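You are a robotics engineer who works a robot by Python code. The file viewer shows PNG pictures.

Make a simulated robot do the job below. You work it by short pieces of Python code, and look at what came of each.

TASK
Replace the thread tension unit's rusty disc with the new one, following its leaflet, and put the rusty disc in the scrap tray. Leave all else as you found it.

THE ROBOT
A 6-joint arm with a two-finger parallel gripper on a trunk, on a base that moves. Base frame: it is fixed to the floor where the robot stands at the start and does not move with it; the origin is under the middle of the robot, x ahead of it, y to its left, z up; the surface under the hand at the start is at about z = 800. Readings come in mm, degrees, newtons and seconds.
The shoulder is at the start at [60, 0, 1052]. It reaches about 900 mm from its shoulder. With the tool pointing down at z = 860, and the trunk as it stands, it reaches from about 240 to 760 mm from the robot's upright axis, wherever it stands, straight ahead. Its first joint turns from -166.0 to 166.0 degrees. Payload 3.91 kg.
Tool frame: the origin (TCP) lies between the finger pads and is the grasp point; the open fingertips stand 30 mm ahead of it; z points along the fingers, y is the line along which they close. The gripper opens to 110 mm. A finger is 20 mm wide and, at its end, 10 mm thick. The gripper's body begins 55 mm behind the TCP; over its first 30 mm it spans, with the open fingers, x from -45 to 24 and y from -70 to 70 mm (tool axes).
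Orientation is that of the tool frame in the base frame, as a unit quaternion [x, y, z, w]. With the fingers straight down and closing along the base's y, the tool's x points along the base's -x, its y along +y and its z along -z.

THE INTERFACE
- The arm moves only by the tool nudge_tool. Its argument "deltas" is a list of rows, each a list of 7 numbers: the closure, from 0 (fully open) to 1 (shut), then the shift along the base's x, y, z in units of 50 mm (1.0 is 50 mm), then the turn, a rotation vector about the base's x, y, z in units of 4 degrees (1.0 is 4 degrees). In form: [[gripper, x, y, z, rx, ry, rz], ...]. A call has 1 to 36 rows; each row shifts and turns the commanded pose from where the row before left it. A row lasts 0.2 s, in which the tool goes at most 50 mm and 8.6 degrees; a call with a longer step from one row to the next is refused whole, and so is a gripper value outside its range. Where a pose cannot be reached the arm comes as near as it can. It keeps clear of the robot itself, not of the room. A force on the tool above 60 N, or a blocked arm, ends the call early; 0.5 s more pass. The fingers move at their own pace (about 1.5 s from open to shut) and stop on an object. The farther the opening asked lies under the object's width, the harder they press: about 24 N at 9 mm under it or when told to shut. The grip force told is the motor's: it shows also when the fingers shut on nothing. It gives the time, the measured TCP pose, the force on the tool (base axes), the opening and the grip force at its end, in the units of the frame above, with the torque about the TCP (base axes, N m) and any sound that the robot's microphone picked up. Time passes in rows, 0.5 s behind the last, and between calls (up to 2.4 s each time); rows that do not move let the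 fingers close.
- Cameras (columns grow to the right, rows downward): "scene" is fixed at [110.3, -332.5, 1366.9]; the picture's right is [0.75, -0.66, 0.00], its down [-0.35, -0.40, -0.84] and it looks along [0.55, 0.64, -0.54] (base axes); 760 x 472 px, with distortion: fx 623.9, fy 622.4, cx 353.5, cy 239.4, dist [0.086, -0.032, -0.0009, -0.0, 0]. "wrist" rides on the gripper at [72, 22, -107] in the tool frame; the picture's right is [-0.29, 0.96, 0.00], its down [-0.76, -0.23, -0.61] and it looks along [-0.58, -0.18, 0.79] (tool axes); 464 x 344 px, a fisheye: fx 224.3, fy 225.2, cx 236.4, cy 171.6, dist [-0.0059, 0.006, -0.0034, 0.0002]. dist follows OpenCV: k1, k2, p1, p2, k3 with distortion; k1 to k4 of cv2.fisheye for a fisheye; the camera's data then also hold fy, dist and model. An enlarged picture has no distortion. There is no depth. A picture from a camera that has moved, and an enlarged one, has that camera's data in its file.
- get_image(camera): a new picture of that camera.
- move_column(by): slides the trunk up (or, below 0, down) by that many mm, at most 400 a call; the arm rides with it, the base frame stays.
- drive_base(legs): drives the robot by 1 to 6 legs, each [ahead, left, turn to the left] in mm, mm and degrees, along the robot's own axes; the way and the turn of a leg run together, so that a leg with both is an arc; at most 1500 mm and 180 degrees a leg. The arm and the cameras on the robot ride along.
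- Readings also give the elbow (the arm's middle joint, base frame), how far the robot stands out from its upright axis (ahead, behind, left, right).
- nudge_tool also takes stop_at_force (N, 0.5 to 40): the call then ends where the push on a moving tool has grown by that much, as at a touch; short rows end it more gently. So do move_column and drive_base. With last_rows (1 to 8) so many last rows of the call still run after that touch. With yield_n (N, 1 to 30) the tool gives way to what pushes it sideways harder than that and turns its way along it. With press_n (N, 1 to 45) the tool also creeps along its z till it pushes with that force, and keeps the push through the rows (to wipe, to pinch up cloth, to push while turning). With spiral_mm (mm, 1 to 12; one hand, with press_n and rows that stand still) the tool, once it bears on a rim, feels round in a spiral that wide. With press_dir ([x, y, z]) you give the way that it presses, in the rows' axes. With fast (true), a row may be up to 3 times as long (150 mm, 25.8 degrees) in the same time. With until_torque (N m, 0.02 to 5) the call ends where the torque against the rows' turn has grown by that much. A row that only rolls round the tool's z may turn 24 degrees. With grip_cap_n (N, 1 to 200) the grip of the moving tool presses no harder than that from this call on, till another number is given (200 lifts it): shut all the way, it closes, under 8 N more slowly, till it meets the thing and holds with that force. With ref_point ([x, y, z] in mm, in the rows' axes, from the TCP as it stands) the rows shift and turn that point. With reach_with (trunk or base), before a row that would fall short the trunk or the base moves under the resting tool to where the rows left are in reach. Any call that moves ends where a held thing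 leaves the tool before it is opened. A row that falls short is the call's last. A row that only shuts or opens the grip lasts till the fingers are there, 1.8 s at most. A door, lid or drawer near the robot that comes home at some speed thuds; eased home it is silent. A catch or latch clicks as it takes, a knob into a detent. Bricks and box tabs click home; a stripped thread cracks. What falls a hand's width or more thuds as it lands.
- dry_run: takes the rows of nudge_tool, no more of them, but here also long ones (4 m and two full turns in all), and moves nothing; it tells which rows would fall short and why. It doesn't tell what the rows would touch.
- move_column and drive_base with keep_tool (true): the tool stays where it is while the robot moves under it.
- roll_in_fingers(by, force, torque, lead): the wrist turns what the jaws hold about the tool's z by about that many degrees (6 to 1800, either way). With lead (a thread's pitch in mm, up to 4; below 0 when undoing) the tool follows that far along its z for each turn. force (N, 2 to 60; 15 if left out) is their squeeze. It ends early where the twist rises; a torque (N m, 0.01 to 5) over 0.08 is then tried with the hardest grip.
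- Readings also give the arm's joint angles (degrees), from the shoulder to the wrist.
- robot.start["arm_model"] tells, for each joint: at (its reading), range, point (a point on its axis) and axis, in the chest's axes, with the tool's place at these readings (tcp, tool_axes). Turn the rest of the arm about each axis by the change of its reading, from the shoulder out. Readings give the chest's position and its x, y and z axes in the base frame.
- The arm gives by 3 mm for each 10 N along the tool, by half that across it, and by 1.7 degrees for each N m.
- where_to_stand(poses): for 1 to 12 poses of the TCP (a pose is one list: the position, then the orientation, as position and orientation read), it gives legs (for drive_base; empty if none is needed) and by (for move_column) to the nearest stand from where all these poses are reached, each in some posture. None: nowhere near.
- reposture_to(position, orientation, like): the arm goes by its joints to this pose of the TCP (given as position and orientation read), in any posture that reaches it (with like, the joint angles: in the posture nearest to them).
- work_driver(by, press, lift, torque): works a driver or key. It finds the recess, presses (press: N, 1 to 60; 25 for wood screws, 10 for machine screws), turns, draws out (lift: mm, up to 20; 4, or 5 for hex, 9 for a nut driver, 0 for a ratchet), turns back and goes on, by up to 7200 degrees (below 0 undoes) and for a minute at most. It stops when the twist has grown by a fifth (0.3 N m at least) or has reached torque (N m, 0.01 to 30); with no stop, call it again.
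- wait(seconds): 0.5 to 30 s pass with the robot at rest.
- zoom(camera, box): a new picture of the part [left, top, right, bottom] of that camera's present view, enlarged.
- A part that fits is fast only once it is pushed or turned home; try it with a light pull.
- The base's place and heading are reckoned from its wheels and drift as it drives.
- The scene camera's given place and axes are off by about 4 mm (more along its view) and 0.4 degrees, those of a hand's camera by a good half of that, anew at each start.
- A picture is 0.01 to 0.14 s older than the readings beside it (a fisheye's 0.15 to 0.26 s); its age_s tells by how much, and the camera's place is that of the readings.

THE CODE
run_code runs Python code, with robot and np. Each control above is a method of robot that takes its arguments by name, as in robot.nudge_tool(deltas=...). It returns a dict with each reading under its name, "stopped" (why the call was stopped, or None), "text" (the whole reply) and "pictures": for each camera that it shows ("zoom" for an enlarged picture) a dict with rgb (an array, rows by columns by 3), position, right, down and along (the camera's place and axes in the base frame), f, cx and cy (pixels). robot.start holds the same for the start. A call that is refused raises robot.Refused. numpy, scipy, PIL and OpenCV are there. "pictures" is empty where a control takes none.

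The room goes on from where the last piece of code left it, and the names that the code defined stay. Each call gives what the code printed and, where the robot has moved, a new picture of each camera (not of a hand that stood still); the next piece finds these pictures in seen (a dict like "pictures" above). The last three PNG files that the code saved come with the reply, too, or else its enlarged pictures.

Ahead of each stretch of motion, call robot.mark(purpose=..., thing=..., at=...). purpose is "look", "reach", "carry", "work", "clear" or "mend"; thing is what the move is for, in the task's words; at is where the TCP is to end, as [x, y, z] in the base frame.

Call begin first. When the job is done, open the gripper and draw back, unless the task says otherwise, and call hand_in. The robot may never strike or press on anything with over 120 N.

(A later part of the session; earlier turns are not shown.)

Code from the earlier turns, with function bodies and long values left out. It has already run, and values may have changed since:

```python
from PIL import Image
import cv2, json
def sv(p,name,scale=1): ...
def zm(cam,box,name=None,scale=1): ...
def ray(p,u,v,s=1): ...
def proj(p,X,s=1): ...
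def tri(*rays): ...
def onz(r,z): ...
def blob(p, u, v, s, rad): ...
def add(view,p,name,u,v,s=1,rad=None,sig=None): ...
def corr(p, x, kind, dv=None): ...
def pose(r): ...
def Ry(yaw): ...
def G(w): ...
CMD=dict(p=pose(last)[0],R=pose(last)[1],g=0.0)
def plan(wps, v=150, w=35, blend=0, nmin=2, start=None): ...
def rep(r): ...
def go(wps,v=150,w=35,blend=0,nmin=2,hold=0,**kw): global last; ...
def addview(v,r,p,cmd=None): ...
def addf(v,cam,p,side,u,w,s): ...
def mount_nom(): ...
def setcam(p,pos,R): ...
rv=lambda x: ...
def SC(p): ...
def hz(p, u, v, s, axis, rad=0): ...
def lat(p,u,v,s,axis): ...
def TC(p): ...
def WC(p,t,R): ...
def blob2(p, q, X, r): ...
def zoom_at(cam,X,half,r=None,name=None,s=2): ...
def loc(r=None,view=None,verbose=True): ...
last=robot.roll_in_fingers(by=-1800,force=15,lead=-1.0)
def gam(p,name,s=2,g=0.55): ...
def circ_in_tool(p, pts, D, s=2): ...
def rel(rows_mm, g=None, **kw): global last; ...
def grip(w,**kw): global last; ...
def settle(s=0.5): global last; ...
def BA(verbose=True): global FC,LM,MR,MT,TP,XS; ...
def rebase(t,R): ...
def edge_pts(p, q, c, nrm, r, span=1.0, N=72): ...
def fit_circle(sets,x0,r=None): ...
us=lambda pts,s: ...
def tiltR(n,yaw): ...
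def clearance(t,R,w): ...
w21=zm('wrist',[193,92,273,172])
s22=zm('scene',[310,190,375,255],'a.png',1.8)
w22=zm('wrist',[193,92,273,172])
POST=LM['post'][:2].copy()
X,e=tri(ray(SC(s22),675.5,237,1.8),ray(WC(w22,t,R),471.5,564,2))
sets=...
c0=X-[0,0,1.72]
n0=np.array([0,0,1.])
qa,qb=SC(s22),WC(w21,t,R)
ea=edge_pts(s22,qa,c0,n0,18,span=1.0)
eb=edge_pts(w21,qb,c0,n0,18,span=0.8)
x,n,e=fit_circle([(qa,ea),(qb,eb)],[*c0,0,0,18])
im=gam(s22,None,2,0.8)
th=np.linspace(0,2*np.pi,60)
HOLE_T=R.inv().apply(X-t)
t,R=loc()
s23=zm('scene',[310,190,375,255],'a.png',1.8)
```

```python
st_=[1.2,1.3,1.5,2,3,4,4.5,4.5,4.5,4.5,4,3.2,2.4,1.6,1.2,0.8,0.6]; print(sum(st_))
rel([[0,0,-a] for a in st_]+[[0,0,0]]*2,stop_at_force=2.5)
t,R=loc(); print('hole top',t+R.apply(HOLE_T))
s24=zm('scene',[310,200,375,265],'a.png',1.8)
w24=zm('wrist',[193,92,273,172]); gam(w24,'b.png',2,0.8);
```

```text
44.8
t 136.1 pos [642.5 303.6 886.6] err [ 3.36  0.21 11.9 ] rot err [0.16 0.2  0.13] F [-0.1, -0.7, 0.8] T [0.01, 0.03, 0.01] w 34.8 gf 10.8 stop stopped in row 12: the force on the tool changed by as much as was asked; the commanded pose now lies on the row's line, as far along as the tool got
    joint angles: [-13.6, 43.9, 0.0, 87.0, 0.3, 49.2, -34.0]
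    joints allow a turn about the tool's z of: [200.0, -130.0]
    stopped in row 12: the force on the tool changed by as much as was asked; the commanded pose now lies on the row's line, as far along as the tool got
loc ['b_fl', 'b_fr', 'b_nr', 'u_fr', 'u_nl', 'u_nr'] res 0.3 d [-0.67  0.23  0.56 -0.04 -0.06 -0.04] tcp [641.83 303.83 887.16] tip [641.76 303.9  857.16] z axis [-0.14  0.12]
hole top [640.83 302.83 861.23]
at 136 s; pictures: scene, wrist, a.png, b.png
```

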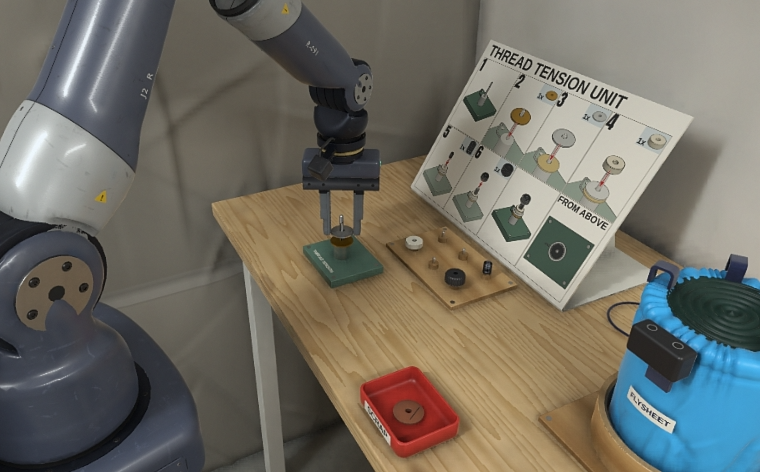

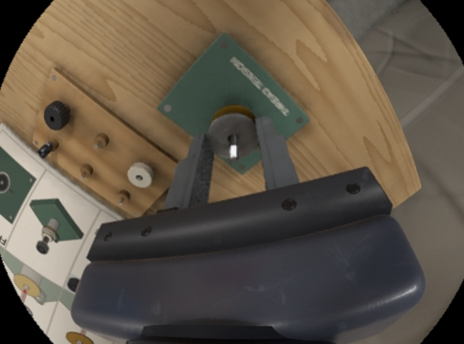

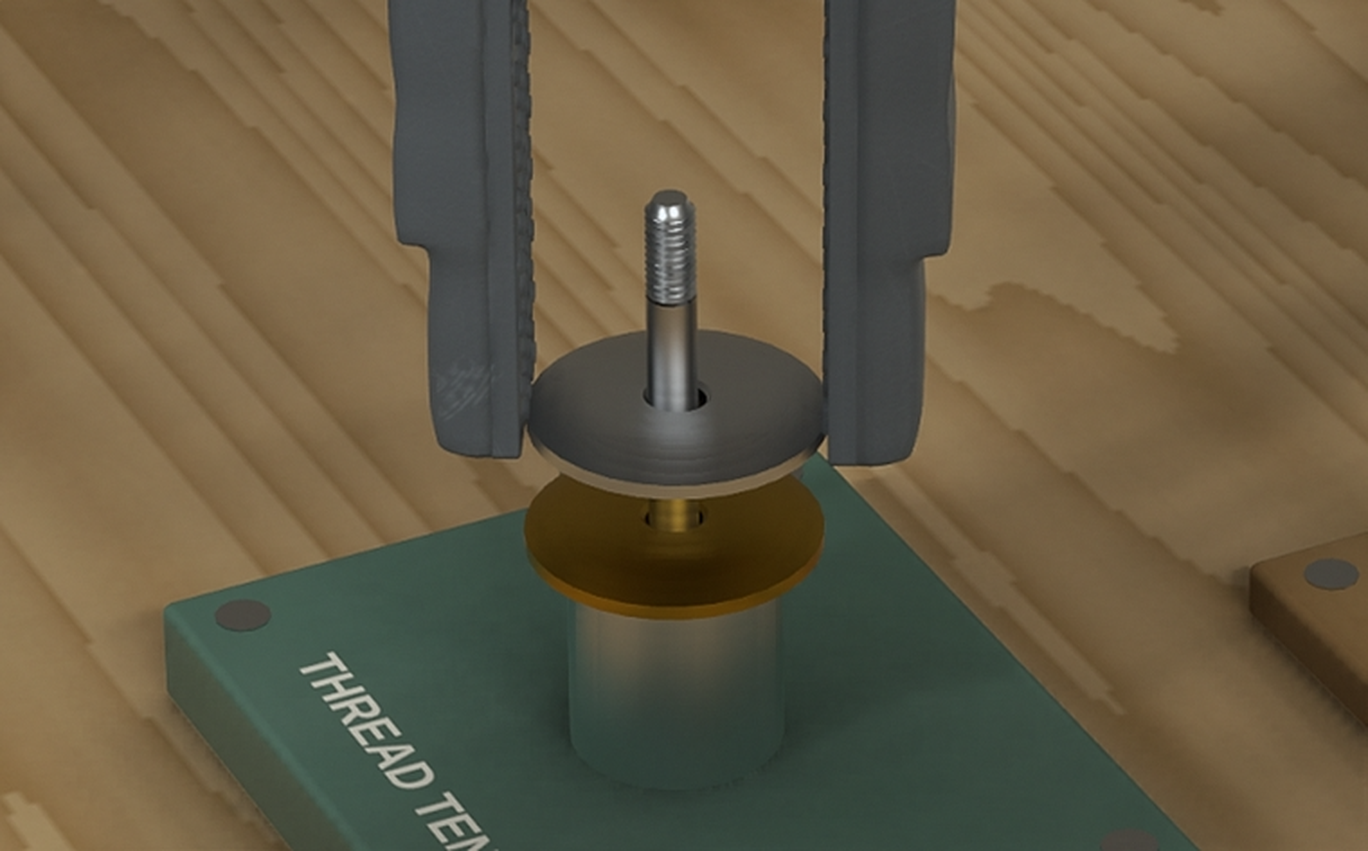

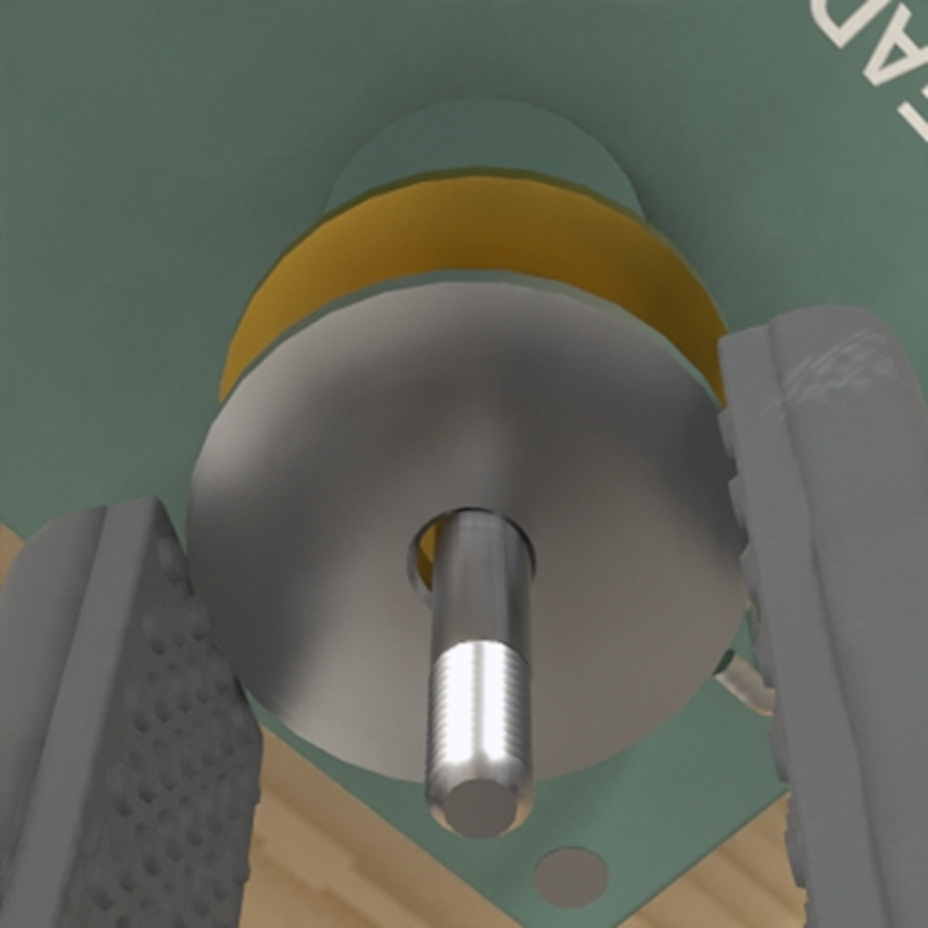

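```python
CMD['p'][2]=t[2]-0.8
rel([[-0.25,0.35,-1.2],[-0.15,0.25,-2.2],[0,0,-2.5],[0,0,-2.2],[0,0,-1.6],[0,0,-1.1],[0,0,-0.7],[0,0,-0.4],[0,0,0],[0,0,0]],stop_at_force=4)
t,R=loc(); print('hole top',t+R.apply(HOLE_T))
s25=zm('scene',[310,200,375,265],'a.png',1.8)
w25=zm('wrist',[193,92,273,172]); gam(w25,'b.png',2,0.8);
```

```text
t 138.3 pos [641.7 304.8 876.4] err [2.96 0.81 1.94] rot err [0.16 0.2  0.13] F [-0.5, -0.1, 1.3] T [-0.02, -0.02, 0.04] w 34.8 gf 11.0 stop None
    mean force: [0.27, 0.44, 1.08]
    joint angles: [-13.7, 45.2, 0.0, 87.4, 0.2, 47.5, -33.9]
    joints allow a turn about the tool's z of: [200.0, -140.0]
loc ['b_fr', 'b_nr', 'u_fr', 'u_nl', 'u_nr'] res 0.5 d [-0.53 -0.89 -0.94 -0.04 -0.06 -0.02] tcp [641.17 303.91 875.46] tip [641.1  303.98 845.46] z axis [-0.14  0.13]
hole top [640.17 302.91 849.53]
at 138 s; pictures: scene, wrist, a.png, b.png
```

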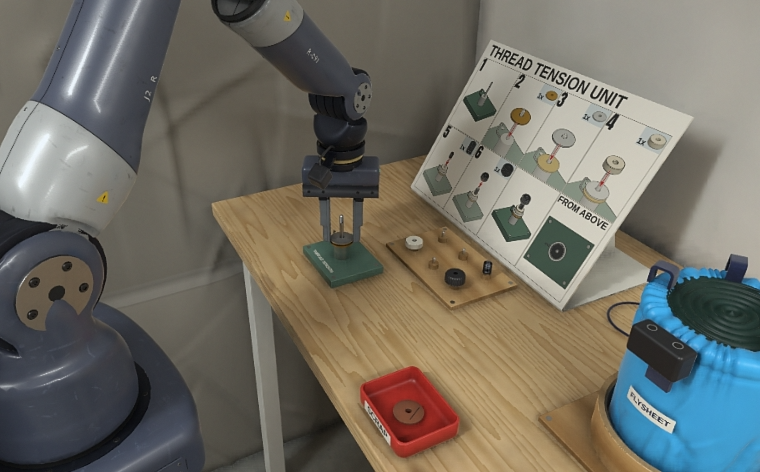

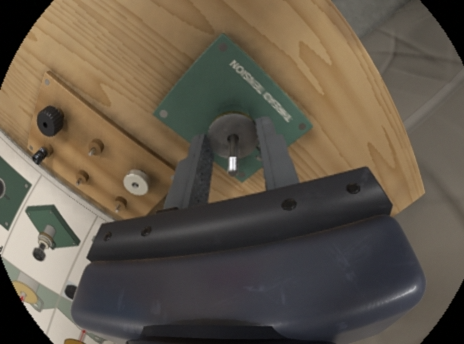

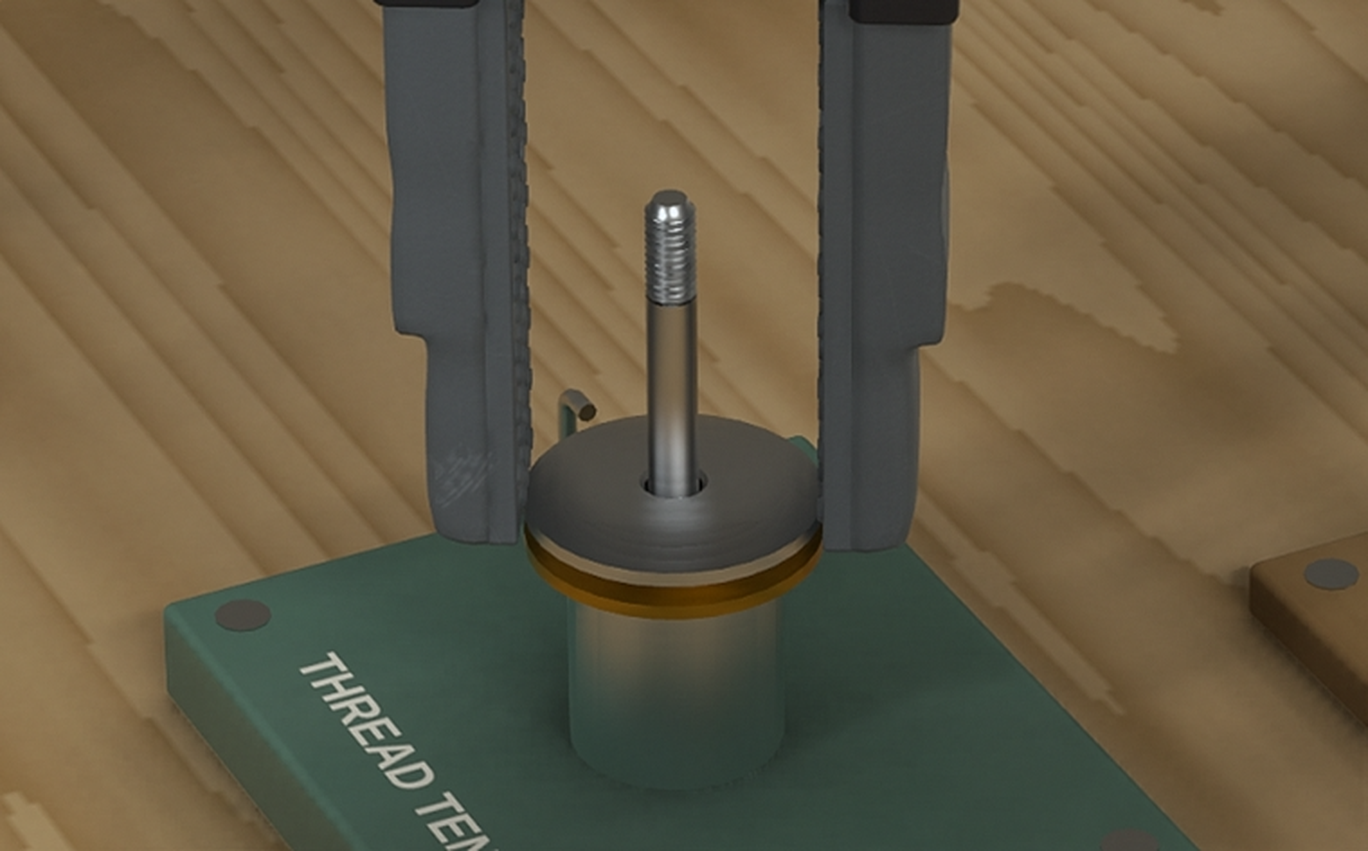

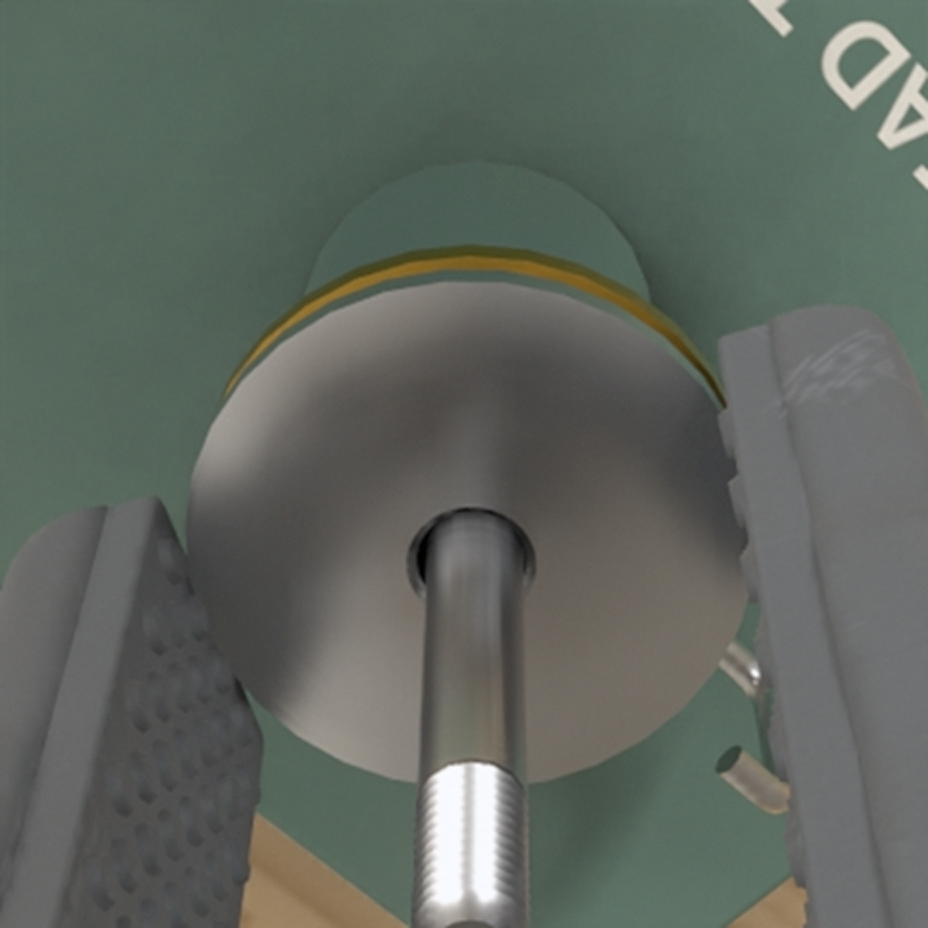

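```python
CMD['p']=t.copy(); p0=t[:2].copy(); PW=LM['p_nl'][:2].copy()
robot.mark(purpose='clear',thing="new disc",at=[*p0,932])
grip(44)
robot.mark(purpose='reach',thing="thread tension unit's spacer",at=[*PW,847.5])
tgt=PW+[-0.4,-0.1]
go([([*p0,932],None,G(44)),([*(p0+[32,-16]),932],None,G(44)),([*tgt,880],None,G(38)),([*tgt,847.7],None,G(38))],v=120,blend=12,hold=3); P26=last
t,R=loc(); print('peg in tool',R.inv().apply(LM['p_nl']-t))
s26=zoom_at('scene',[*PW,835],32,name='a.png',s=1.8)
w26=zm('wrist',[193,92,273,172]); gam(w26,'b.png',2,0.8);
s26u=zm('scene',[310,200,375,265],'c.png',1.8)
```

```text
t 138.9 pos [638.2 304.7 874.2] err [-2.97  0.79 -1.26] rot err [0.01 0.26 0.13] F [-0.5, -0.8, -0.2] T [0.01, 0.01, 0.0] w 43.6 gf 0.0 stop None
    mean force: [-0.15, -0.04, 0.46]
    joint angles: [-13.8, 45.3, 0.0, 87.4, 0.1, 47.5, -33.8]
    joints allow a turn about the tool's z of: [200.0, -140.0]
t 142.0 pos [745.8 247.7 846.6] err [-1.5  -1.07 -1.1 ] rot err [ 0.09 -0.21  0.03] F [0.6, 0.5, 0.0] T [-0.02, 0.01, 0.01] w 37.5 gf 0.1 stop None
    mean force: [0.31, 0.01, 0.14]
    joint angles: [-5.7, 59.1, 0.0, 65.0, 0.2, 55.7, -41.9]
    joints allow a turn about the tool's z of: [210.0, -130.0]
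loc ['b_fr', 'u_fl', 'u_fr'] res 0.1 d [ 1.12  0.78 -0.7   0.07 -0.02  0.1 ] tcp [746.92 248.48 845.9 ] tip [747.04 248.57 815.9 ] z axis [0.23 0.17]
peg in tool [-0.71 -0.28 20.49]
at 142 s; pictures: scene, wrist, a.png, b.png, c.png
```

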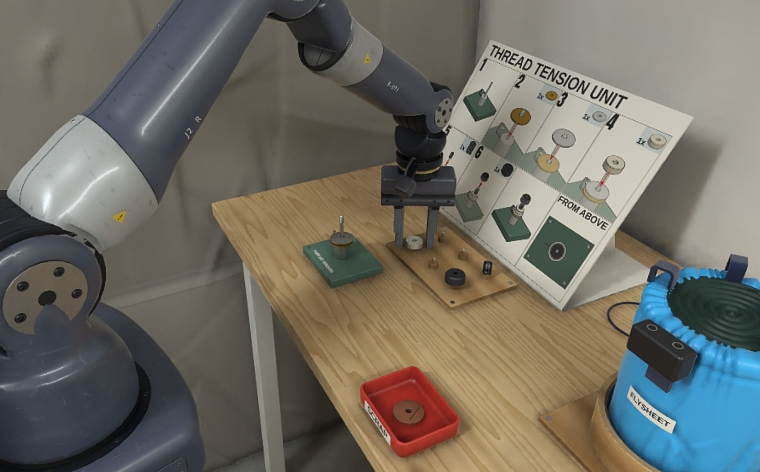

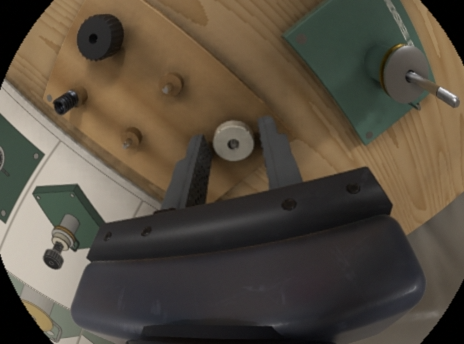

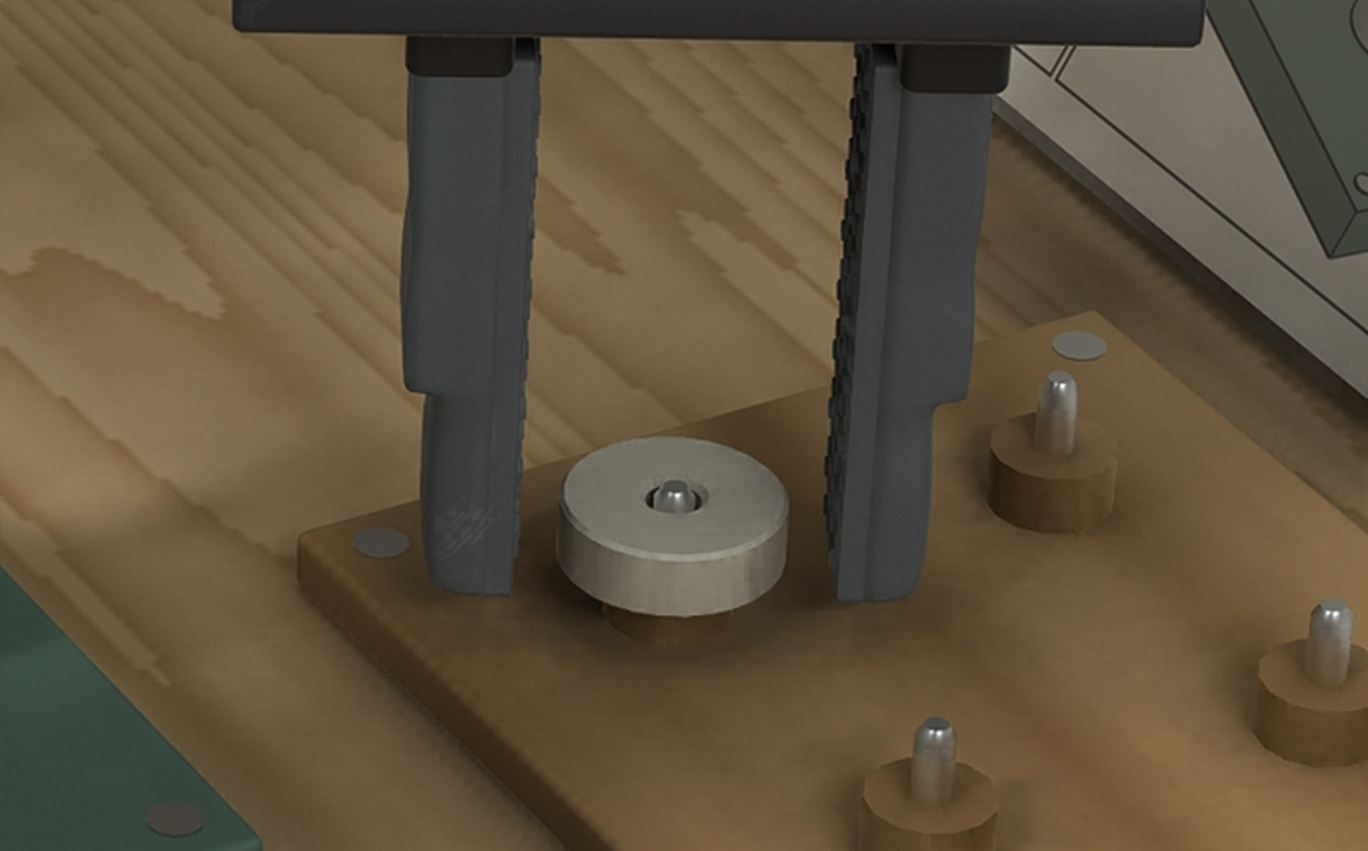

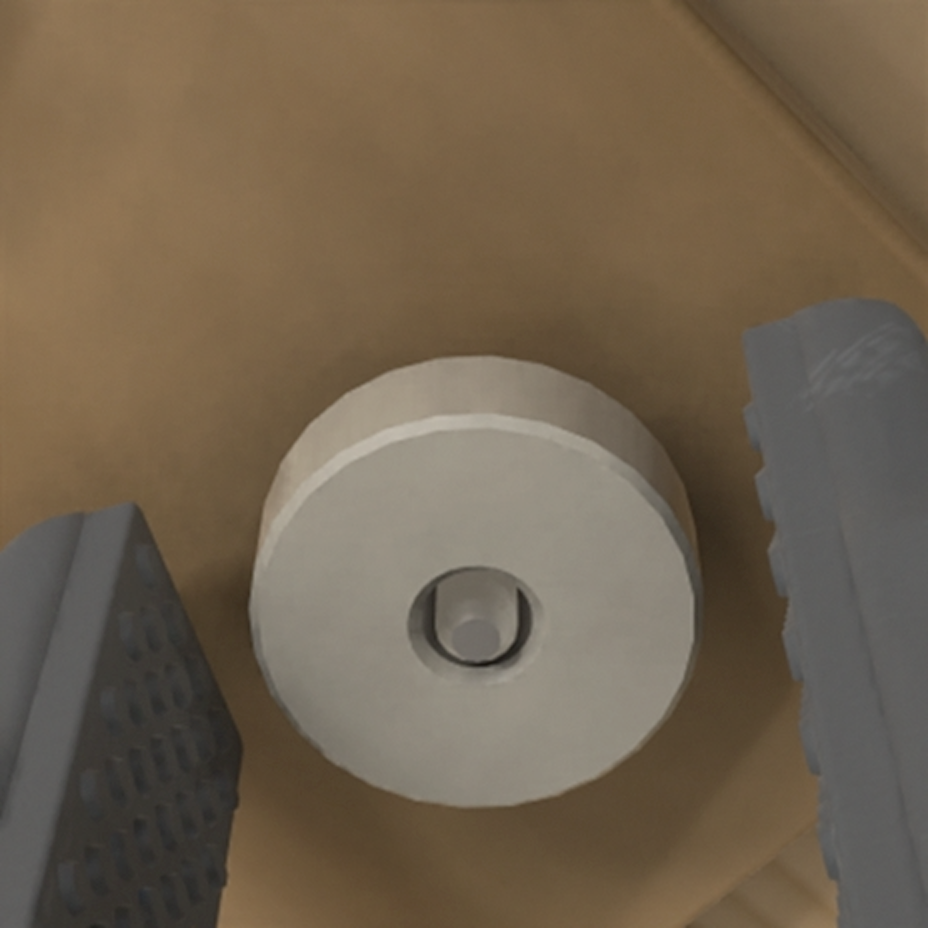

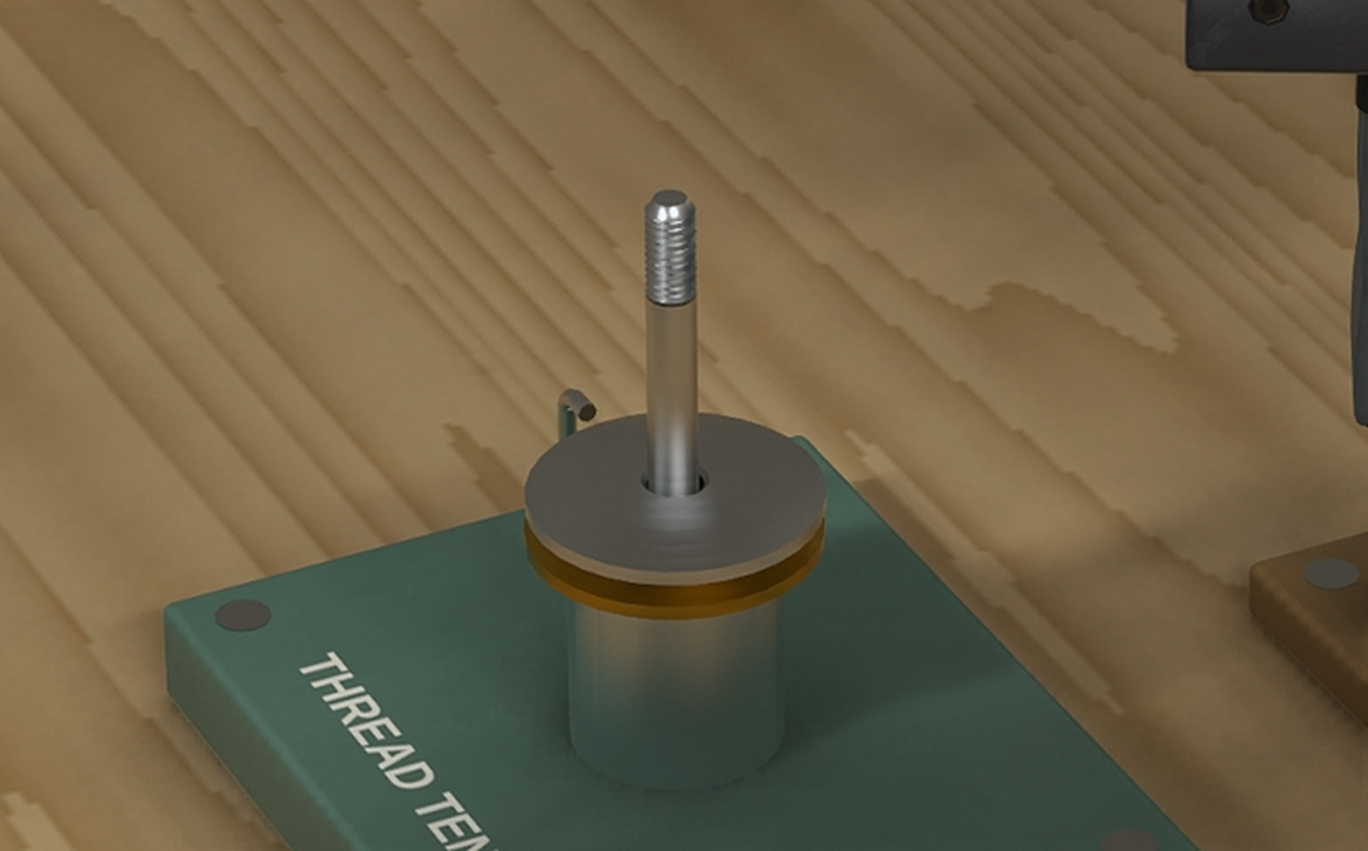

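```python
CMD['p']=t.copy()
rel([[0.5,0.3,1.3]],g=G(32))
grip(0,grip_cap_n=12)
assert 25<last['gripper_width']<29
p0=CMD['p'][:2].copy()
robot.mark(purpose='carry',thing="thread tension unit's spacer",at=[*POST,881])
tgt=POST+[-0.3,0]
go([([*p0,880],None,1.0),([*(tgt+[28,-14]),938],None,1.0),([*tgt,938],None,1.0),([*tgt,924],None,1.0)],v=100,blend=10,hold=3); P27=last
t,R=loc(); print('post in tool',R.inv().apply(LM['post']-t))
s27=zm('scene',[310,190,375,255],'a.png',1.8)
w27=zm('wrist',[193,92,273,172]); gam(w27,'b.png',2,0.8);
```

```text
t 142.8 pos [747.7 249.6 847.2] err [0.28 0.82 0.  ] rot err [ 0.05 -0.11  0.03] F [-0.1, -0.7, 0.6] T [0.0, -0.02, -0.02] w 31.8 gf 0.1 stop None
    joint angles: [-5.7, 59.2, 0.0, 64.4, 0.1, 56.3, -41.8]
    joints allow a turn about the tool's z of: [210.0, -130.0]
t 143.6 pos [747.7 249.7 847.2] err [0.28 0.92 0.  ] rot err [-0.09  0.21  0.03] F [-0.6, 0.4, 0.4] T [0.0, -0.02, -0.01] w 26.9 gf 10.3 stop None
    mean force: [0.25, 0.08, 0.12]
    joint angles: [-5.8, 59.3, 0.0, 64.3, 0.0, 56.5, -41.7]
    joints allow a turn about the tool's z of: [210.0, -130.0]
t 146.7 pos [640.  304.2 926.2] err [-0.15  0.83  2.2 ] rot err [-0.09  0.21  0.03] F [0.2, -0.5, -0.5] T [0.04, -0.01, -0.02] w 26.9 gf 11.0 stop None
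    mean force: [0.49, 0.34, -0.08]
    joint angles: [-13.8, 39.5, 0.0, 86.4, 0.0, 54.1, -33.7]
    joints allow a turn about the tool's z of: [200.0, -130.0]
loc ['b_fl', 'b_fr', 'b_nl', 'b_nr', 'u_fr', 'u_nl', 'u_nr'] res 0.6 d [-0.45  0.2  -0.71  0.11 -0.09  0.1 ] tcp [639.55 304.4  925.49] tip [639.49 304.41 895.49] z axis [-0.12  0.01]
post in tool [ 0.11 -1.42 37.36]
at 147 s; pictures: scene, wrist, a.png, b.png
```

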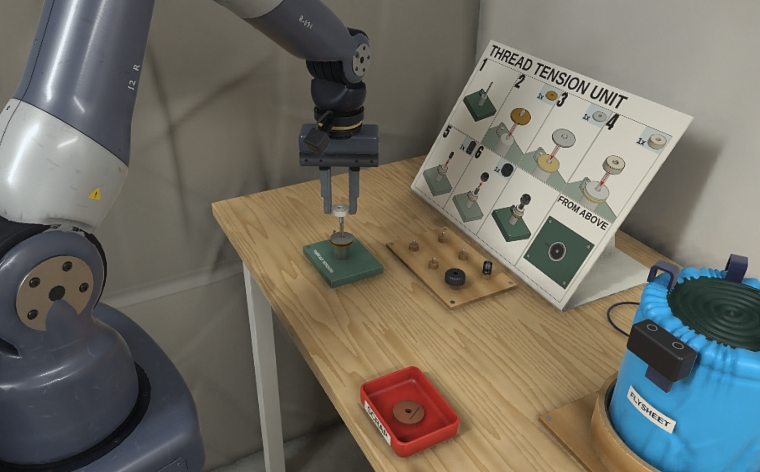

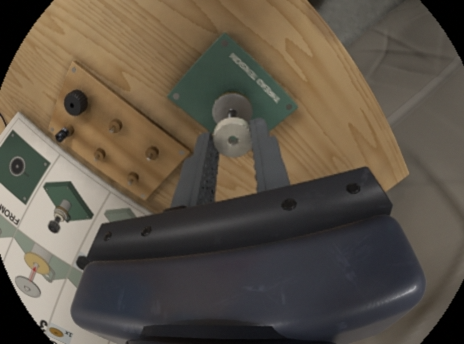

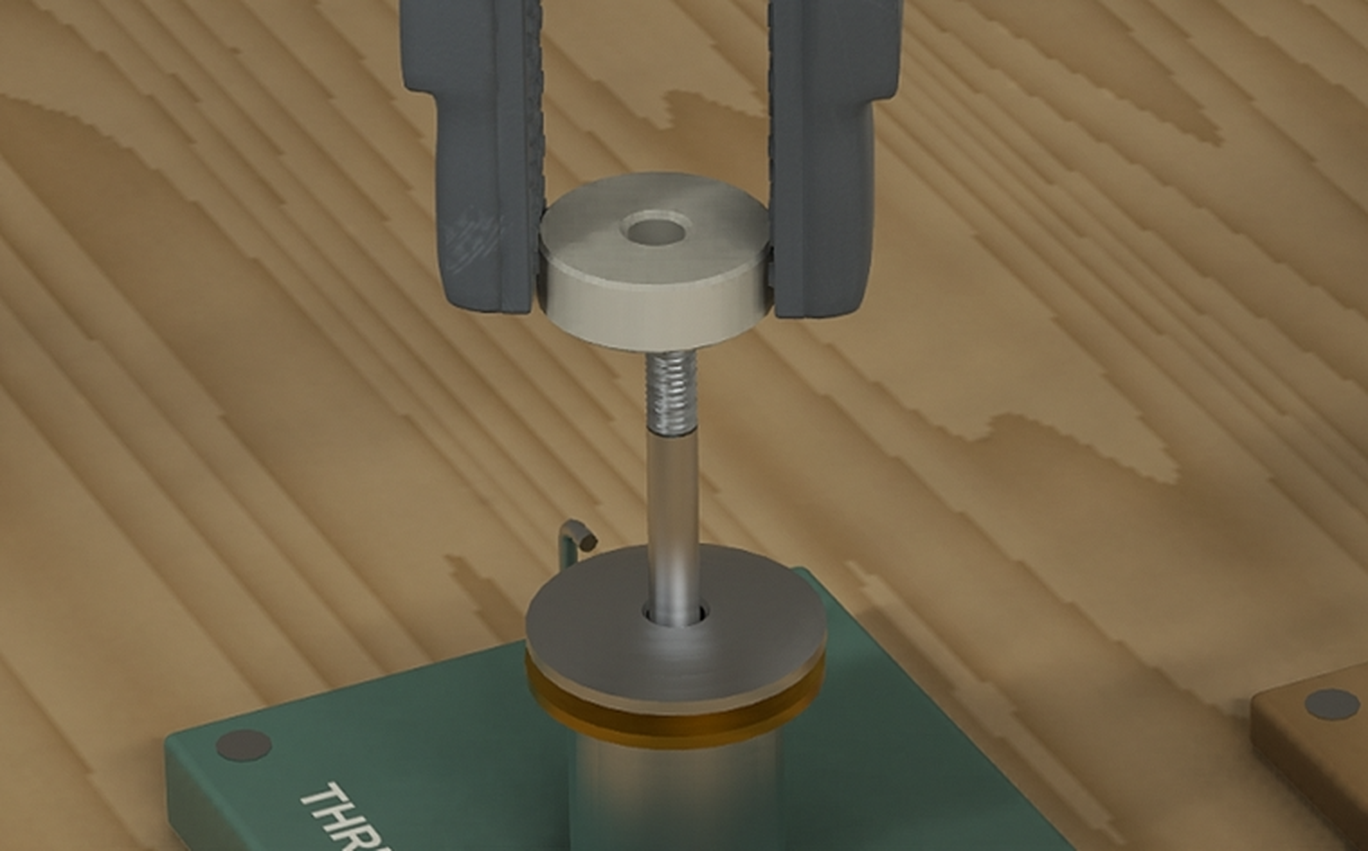

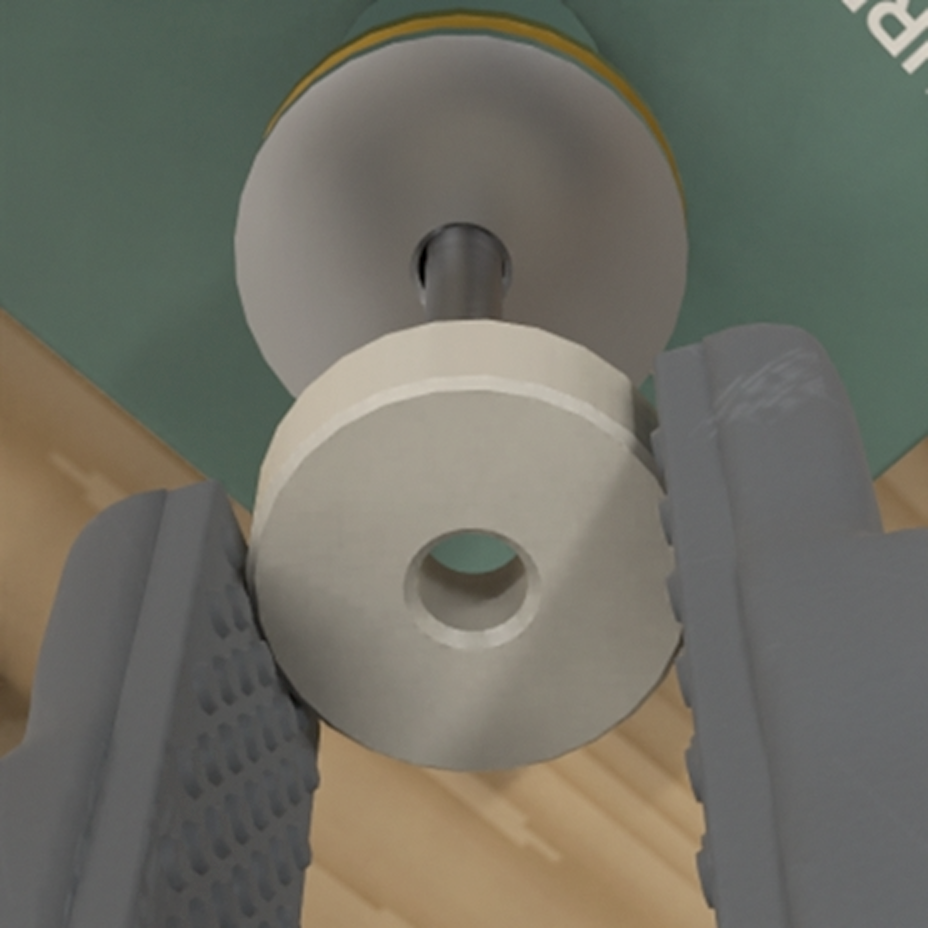

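```python
X,e=tri(ray(SC(s27),656,227.5,1.8),ray(WC(w27,t,R),473,589,2)); HOLE_T=R.inv().apply(X-t); print('hole',X,e,'in tool',HOLE_T,'shift',LM['post']-X)
d=LM['post']-(t+R.apply(HOLE_T+[0,0,9])); d[2]+=1.5; print(d)
CMD['p']=t.copy()
rel([d*[.55,.55,.35],d*[.37,.37,.4],d*[.08,.08,.25],[0,0,0],[0,0,0]],stop_at_force=3)
t,R=loc(); d=LM['post']-(t+R.apply(HOLE_T+[0,0,9])); print('shift',d)
s28=zm('scene',[310,190,375,255],'a.png',1.8); print(proj(SC(s28),[t+R.apply(HOLE_T),[*POST,(t+R.apply(HOLE_T))[2]]],1.8))
```

```text
hole [638.66 303.62 902.22] [0.03, 0.03] in tool [ 1.15  0.08 23.27] shift [  1.78  -0.25 -14.09]
[ 1.8  -0.26 -3.59]
t 147.9 pos [640.9 304.8 920.8] err [-0.45  0.65 -1.1 ] rot err [-0.09  0.21  0.03] F [0.3, -0.1, -0.3] T [0.0, 0.0, -0.02] w 26.9 gf 10.8 stop None
    mean force: [0.18, -0.04, -0.06]
    joint angles: [-13.8, 40.1, 0.0, 86.2, 0.0, 53.7, -33.8]
    joints allow a turn about the tool's z of: [200.0, -130.0]
loc ['b_fl', 'b_fr', 'b_nl', 'b_nr', 'u_fr', 'u_nl', 'u_nr'] res 0.7 d [ 0.42 -0.51  0.79  0.09 -0.1   0.1 ] tcp [641.32 304.29 921.59] tip [641.26 304.29 891.59] z axis [-0.11  0.  ]
shift [ 0.03 -0.13 -1.19]
[[668.68 252.91]
 [669.47 253.31]]
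at 148 s; pictures: scene, wrist, a.png
```

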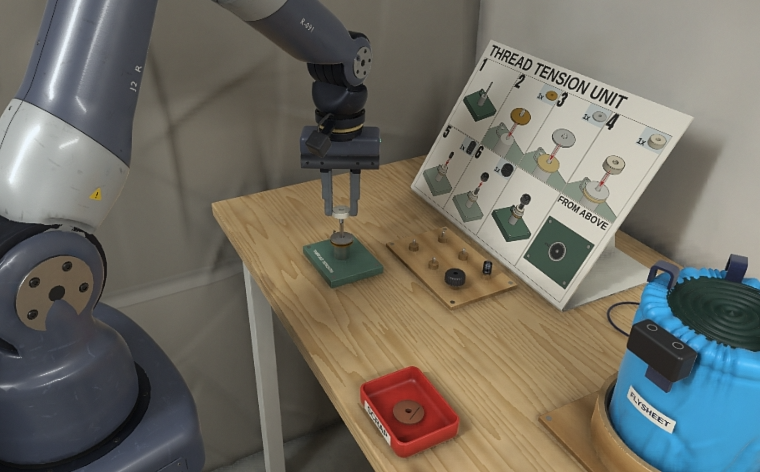

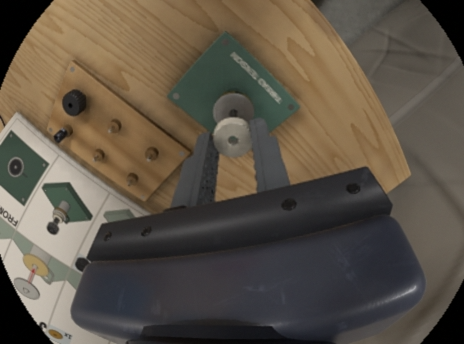

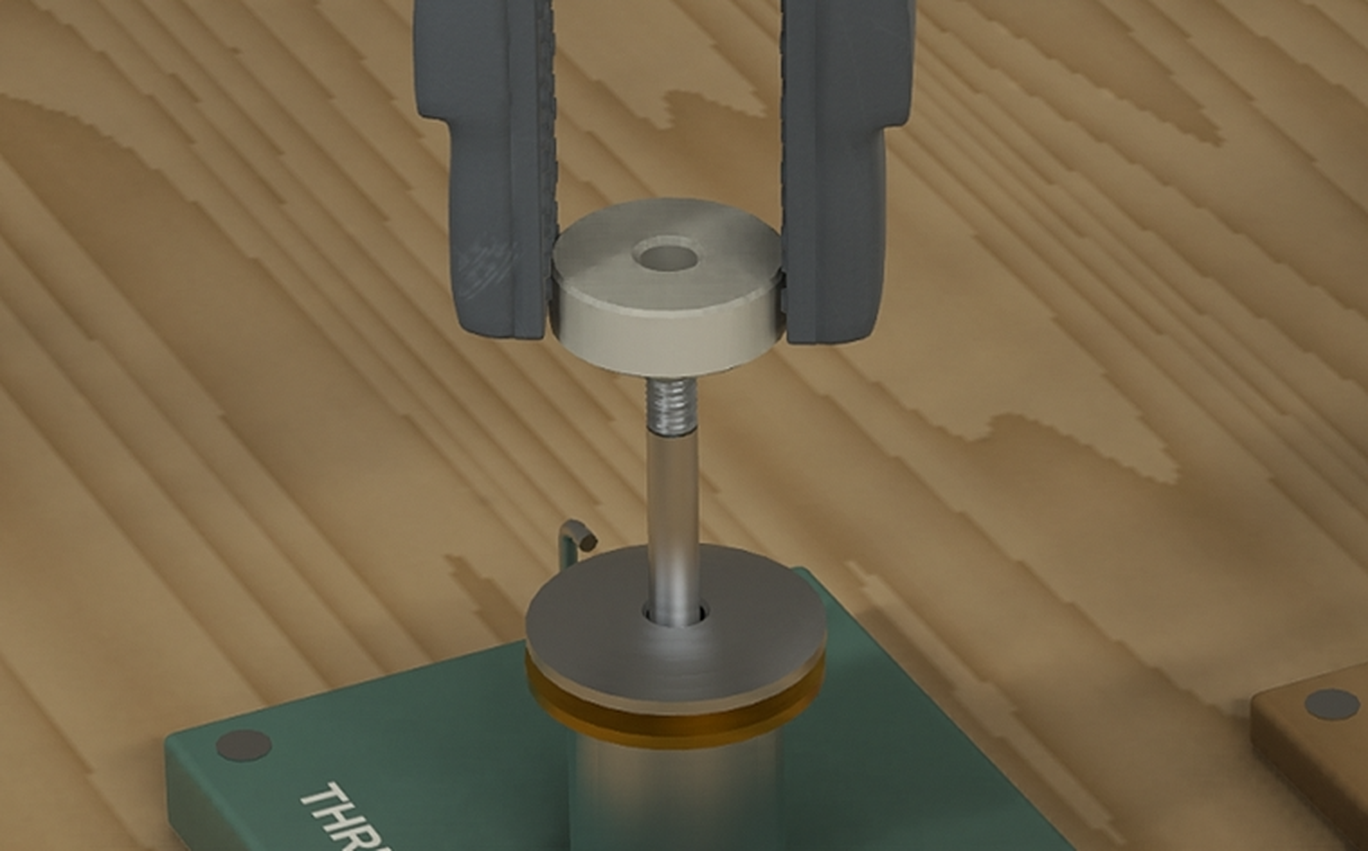

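```python
CMD['p']=t.copy()
st_=np.array([1.3,1.6,2.2,3.2,4.2,4.5,4.5,4.5,4,3.2,2.4,1.7,1.2,0.8,0.5]); print(st_.sum())
rel([[-0.3*a/39.8,0.35*a/39.8,-a] for a in st_]+[[0,0,0]]*2,stop_at_force=4)
t,R=loc(); print('hole top',t+R.apply(HOLE_T))
s29=zm('scene',[310,200,375,265],'a.png',1.8)
w29=zm('wrist',[193,92,273,172]); gam(w29,'b.png',2,0.8);
```

```text
39.800000000000004
t 151.7 pos [641.8 304.8 880.8] err [ 0.78  0.16 -0.99] rot err [-0.09  0.21  0.03] F [-2.5, 0.8, 1.4] T [-0.03, 0.04, 0.04] w 26.9 gf 10.5 stop stopped in row 17: the force on the tool changed by as much as was asked; the commanded pose now lies on the row's line, as far along as the tool got
    mean force: [-2.49, -0.55, 2.12]
    joint angles: [-13.7, 44.6, 0.0, 86.9, 0.1, 48.6, -33.8]
    joints allow a turn about the tool's z of: [200.0, -130.0]
    stopped in row 17: the force on the tool changed by as much as was asked; the commanded pose now lies on the row's line, as far along as the tool got
loc ['b_fr', 'b_nl', 'b_nr', 'u_fl', 'u_fr', 'u_nl', 'u_nr'] res 0.8 d [ 0.28 -0.41  0.94  0.08 -0.01  0.11] tcp [642.08 304.39 881.74] tip [641.97 304.39 851.74] z axis [-0.2  -0.01]
hole top [641.16 303.6  858.47]
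at 152 s; pictures: scene, wrist, a.png, b.png
```

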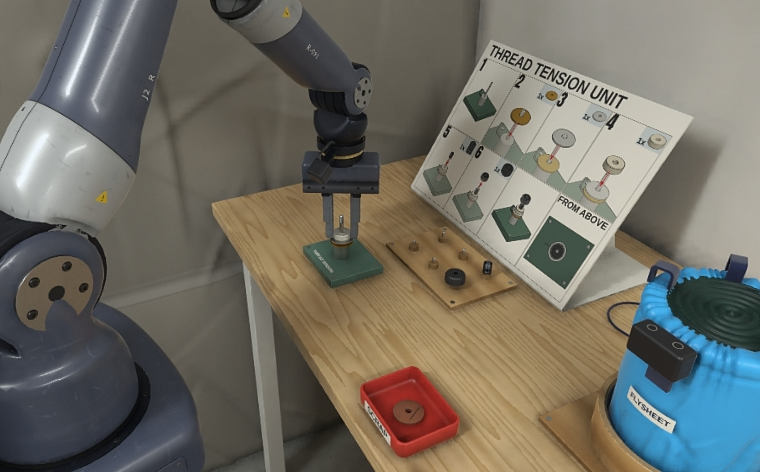

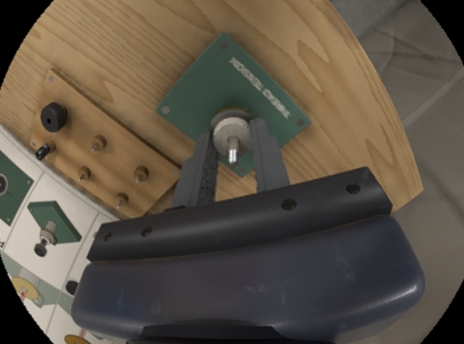

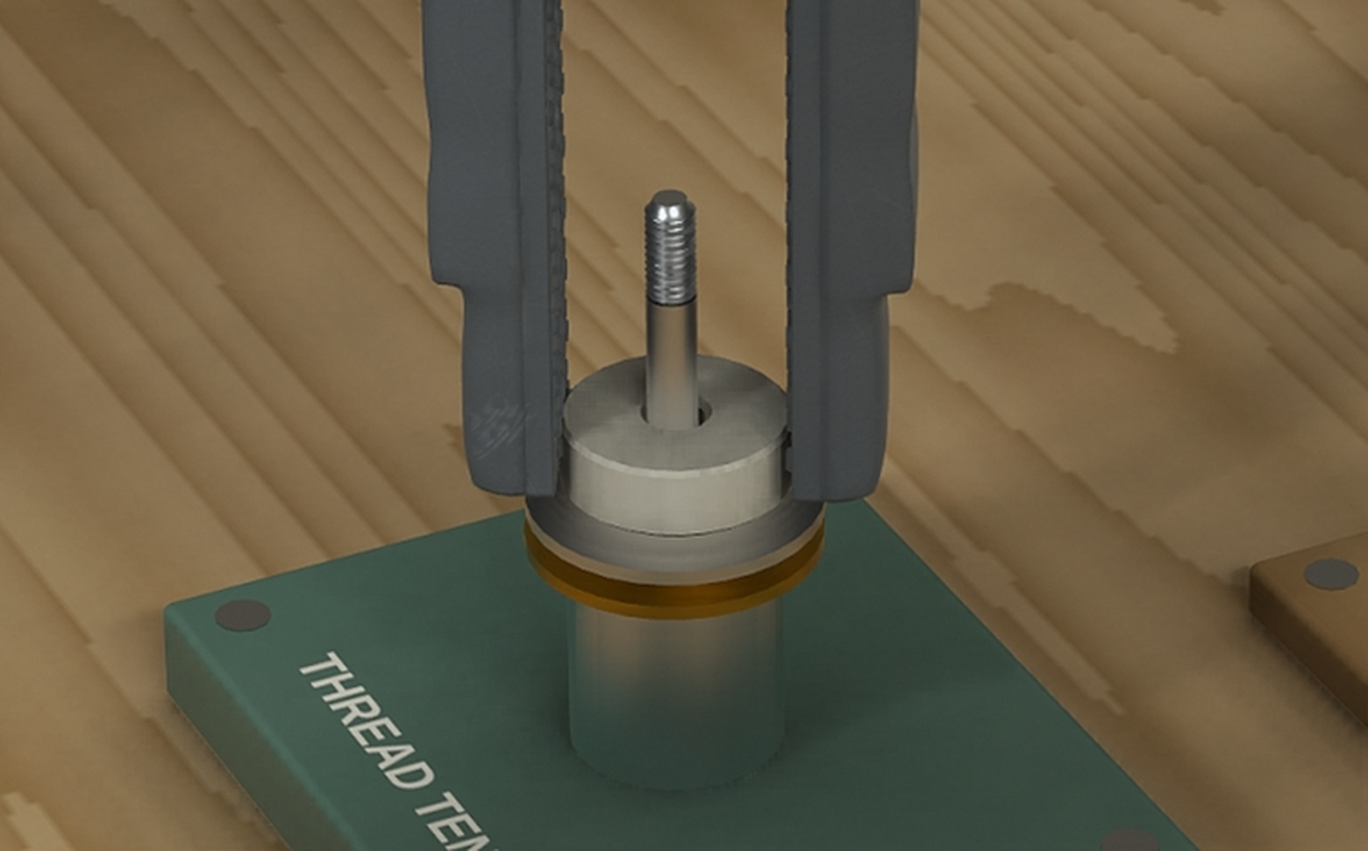

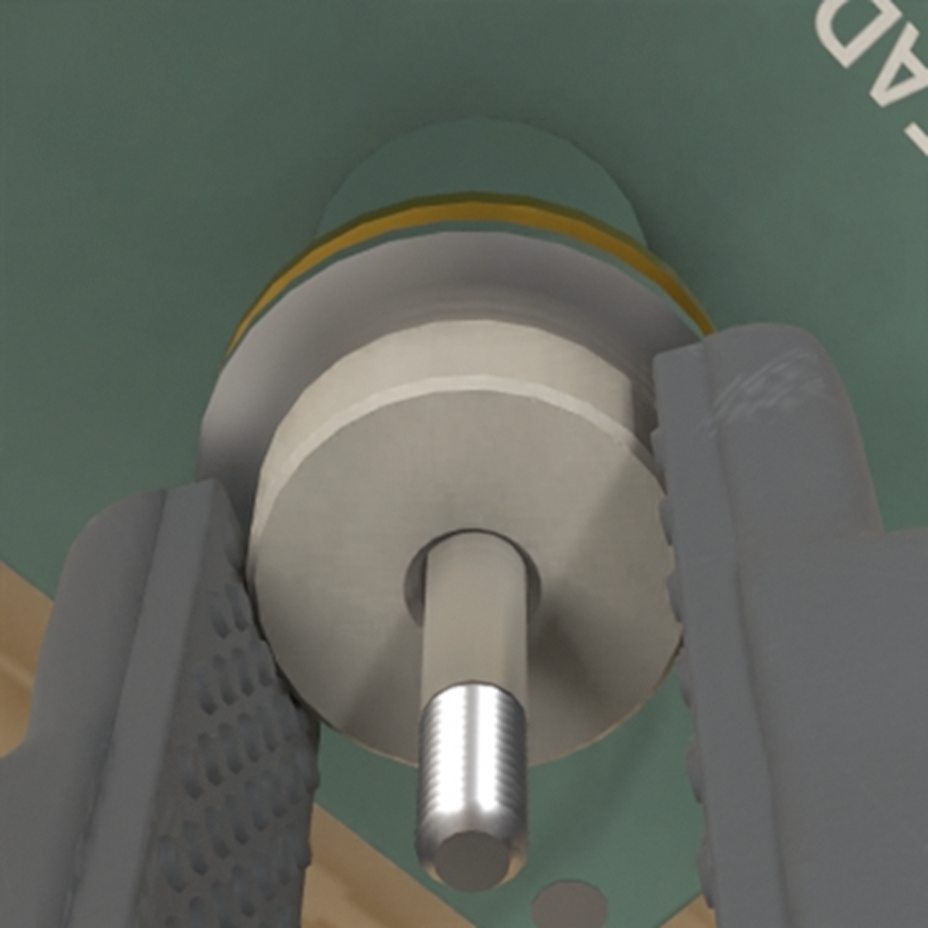

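```python
CMD['p']=t.copy(); p0=t[:2].copy(); PS=LM['p_fr'][:2].copy()
robot.mark(purpose='clear',thing="thread tension unit's spacer",at=[*p0,932])
grip(37)
robot.mark(purpose='reach',thing="thread tension unit's spring",at=[*PS,850.5])
tgt=PS+[0.8,-0.5]
go([([*p0,932],None,G(37)),([*(p0+[24,-32]),932],None,G(37)),([*tgt,890],None,G(25)),([*tgt,850.5],None,G(25))],v=130,blend=12,hold=3); P30=last
t,R=loc(); print('peg in tool',R.inv().apply(LM['p_fr']-t))
s30=zoom_at('scene',[*PS,835],32,name='a.png',s=1.8)
w30=zm('wrist',[193,92,273,172]); gam(w30,'b.png',2,0.6);
```

```text
t 152.3 pos [642.2 304.7 881.2] err [ 0.12  0.31 -0.54] rot err [-0.09  0.21  0.03] F [-0.3, -0.2, -0.2] T [0.0, 0.01, 0.0] w 36.6 gf 0.0 stop None
    mean force: [-1.15, -0.33, 0.2]
    joint angles: [-13.7, 44.6, 0.0, 86.9, 0.0, 48.7, -33.8]
    joints allow a turn about the tool's z of: [200.0, -130.0]
t 156.0 pos [776.4 122.2 851.2] err [1.94 0.01 0.7 ] rot err [0.01 0.26 0.39] F [-0.2, 0.4, 0.4] T [0.0, 0.03, -0.01] w 25.6 gf 0.0 stop None
    mean force: [0.31, 0.22, -0.07]
    joint angles: [6.9, 62.9, 0.0, 55.9, 0.1, 61.3, -54.6]
    joints allow a turn about the tool's z of: [220.0, -110.0]
loc ['b_fr', 'b_nl', 'b_nr', 'u_fl', 'u_fr'] res 0.5 d [-1.   -0.32 -0.53  0.06 -0.02 -0.17] tcp [775.4  121.88 850.67] tip [775.28 121.92 820.67] z axis [-0.24  0.08]
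peg in tool [ 0.55  1.73 25.27]
at 156 s; pictures: scene, wrist, a.png, b.png
```

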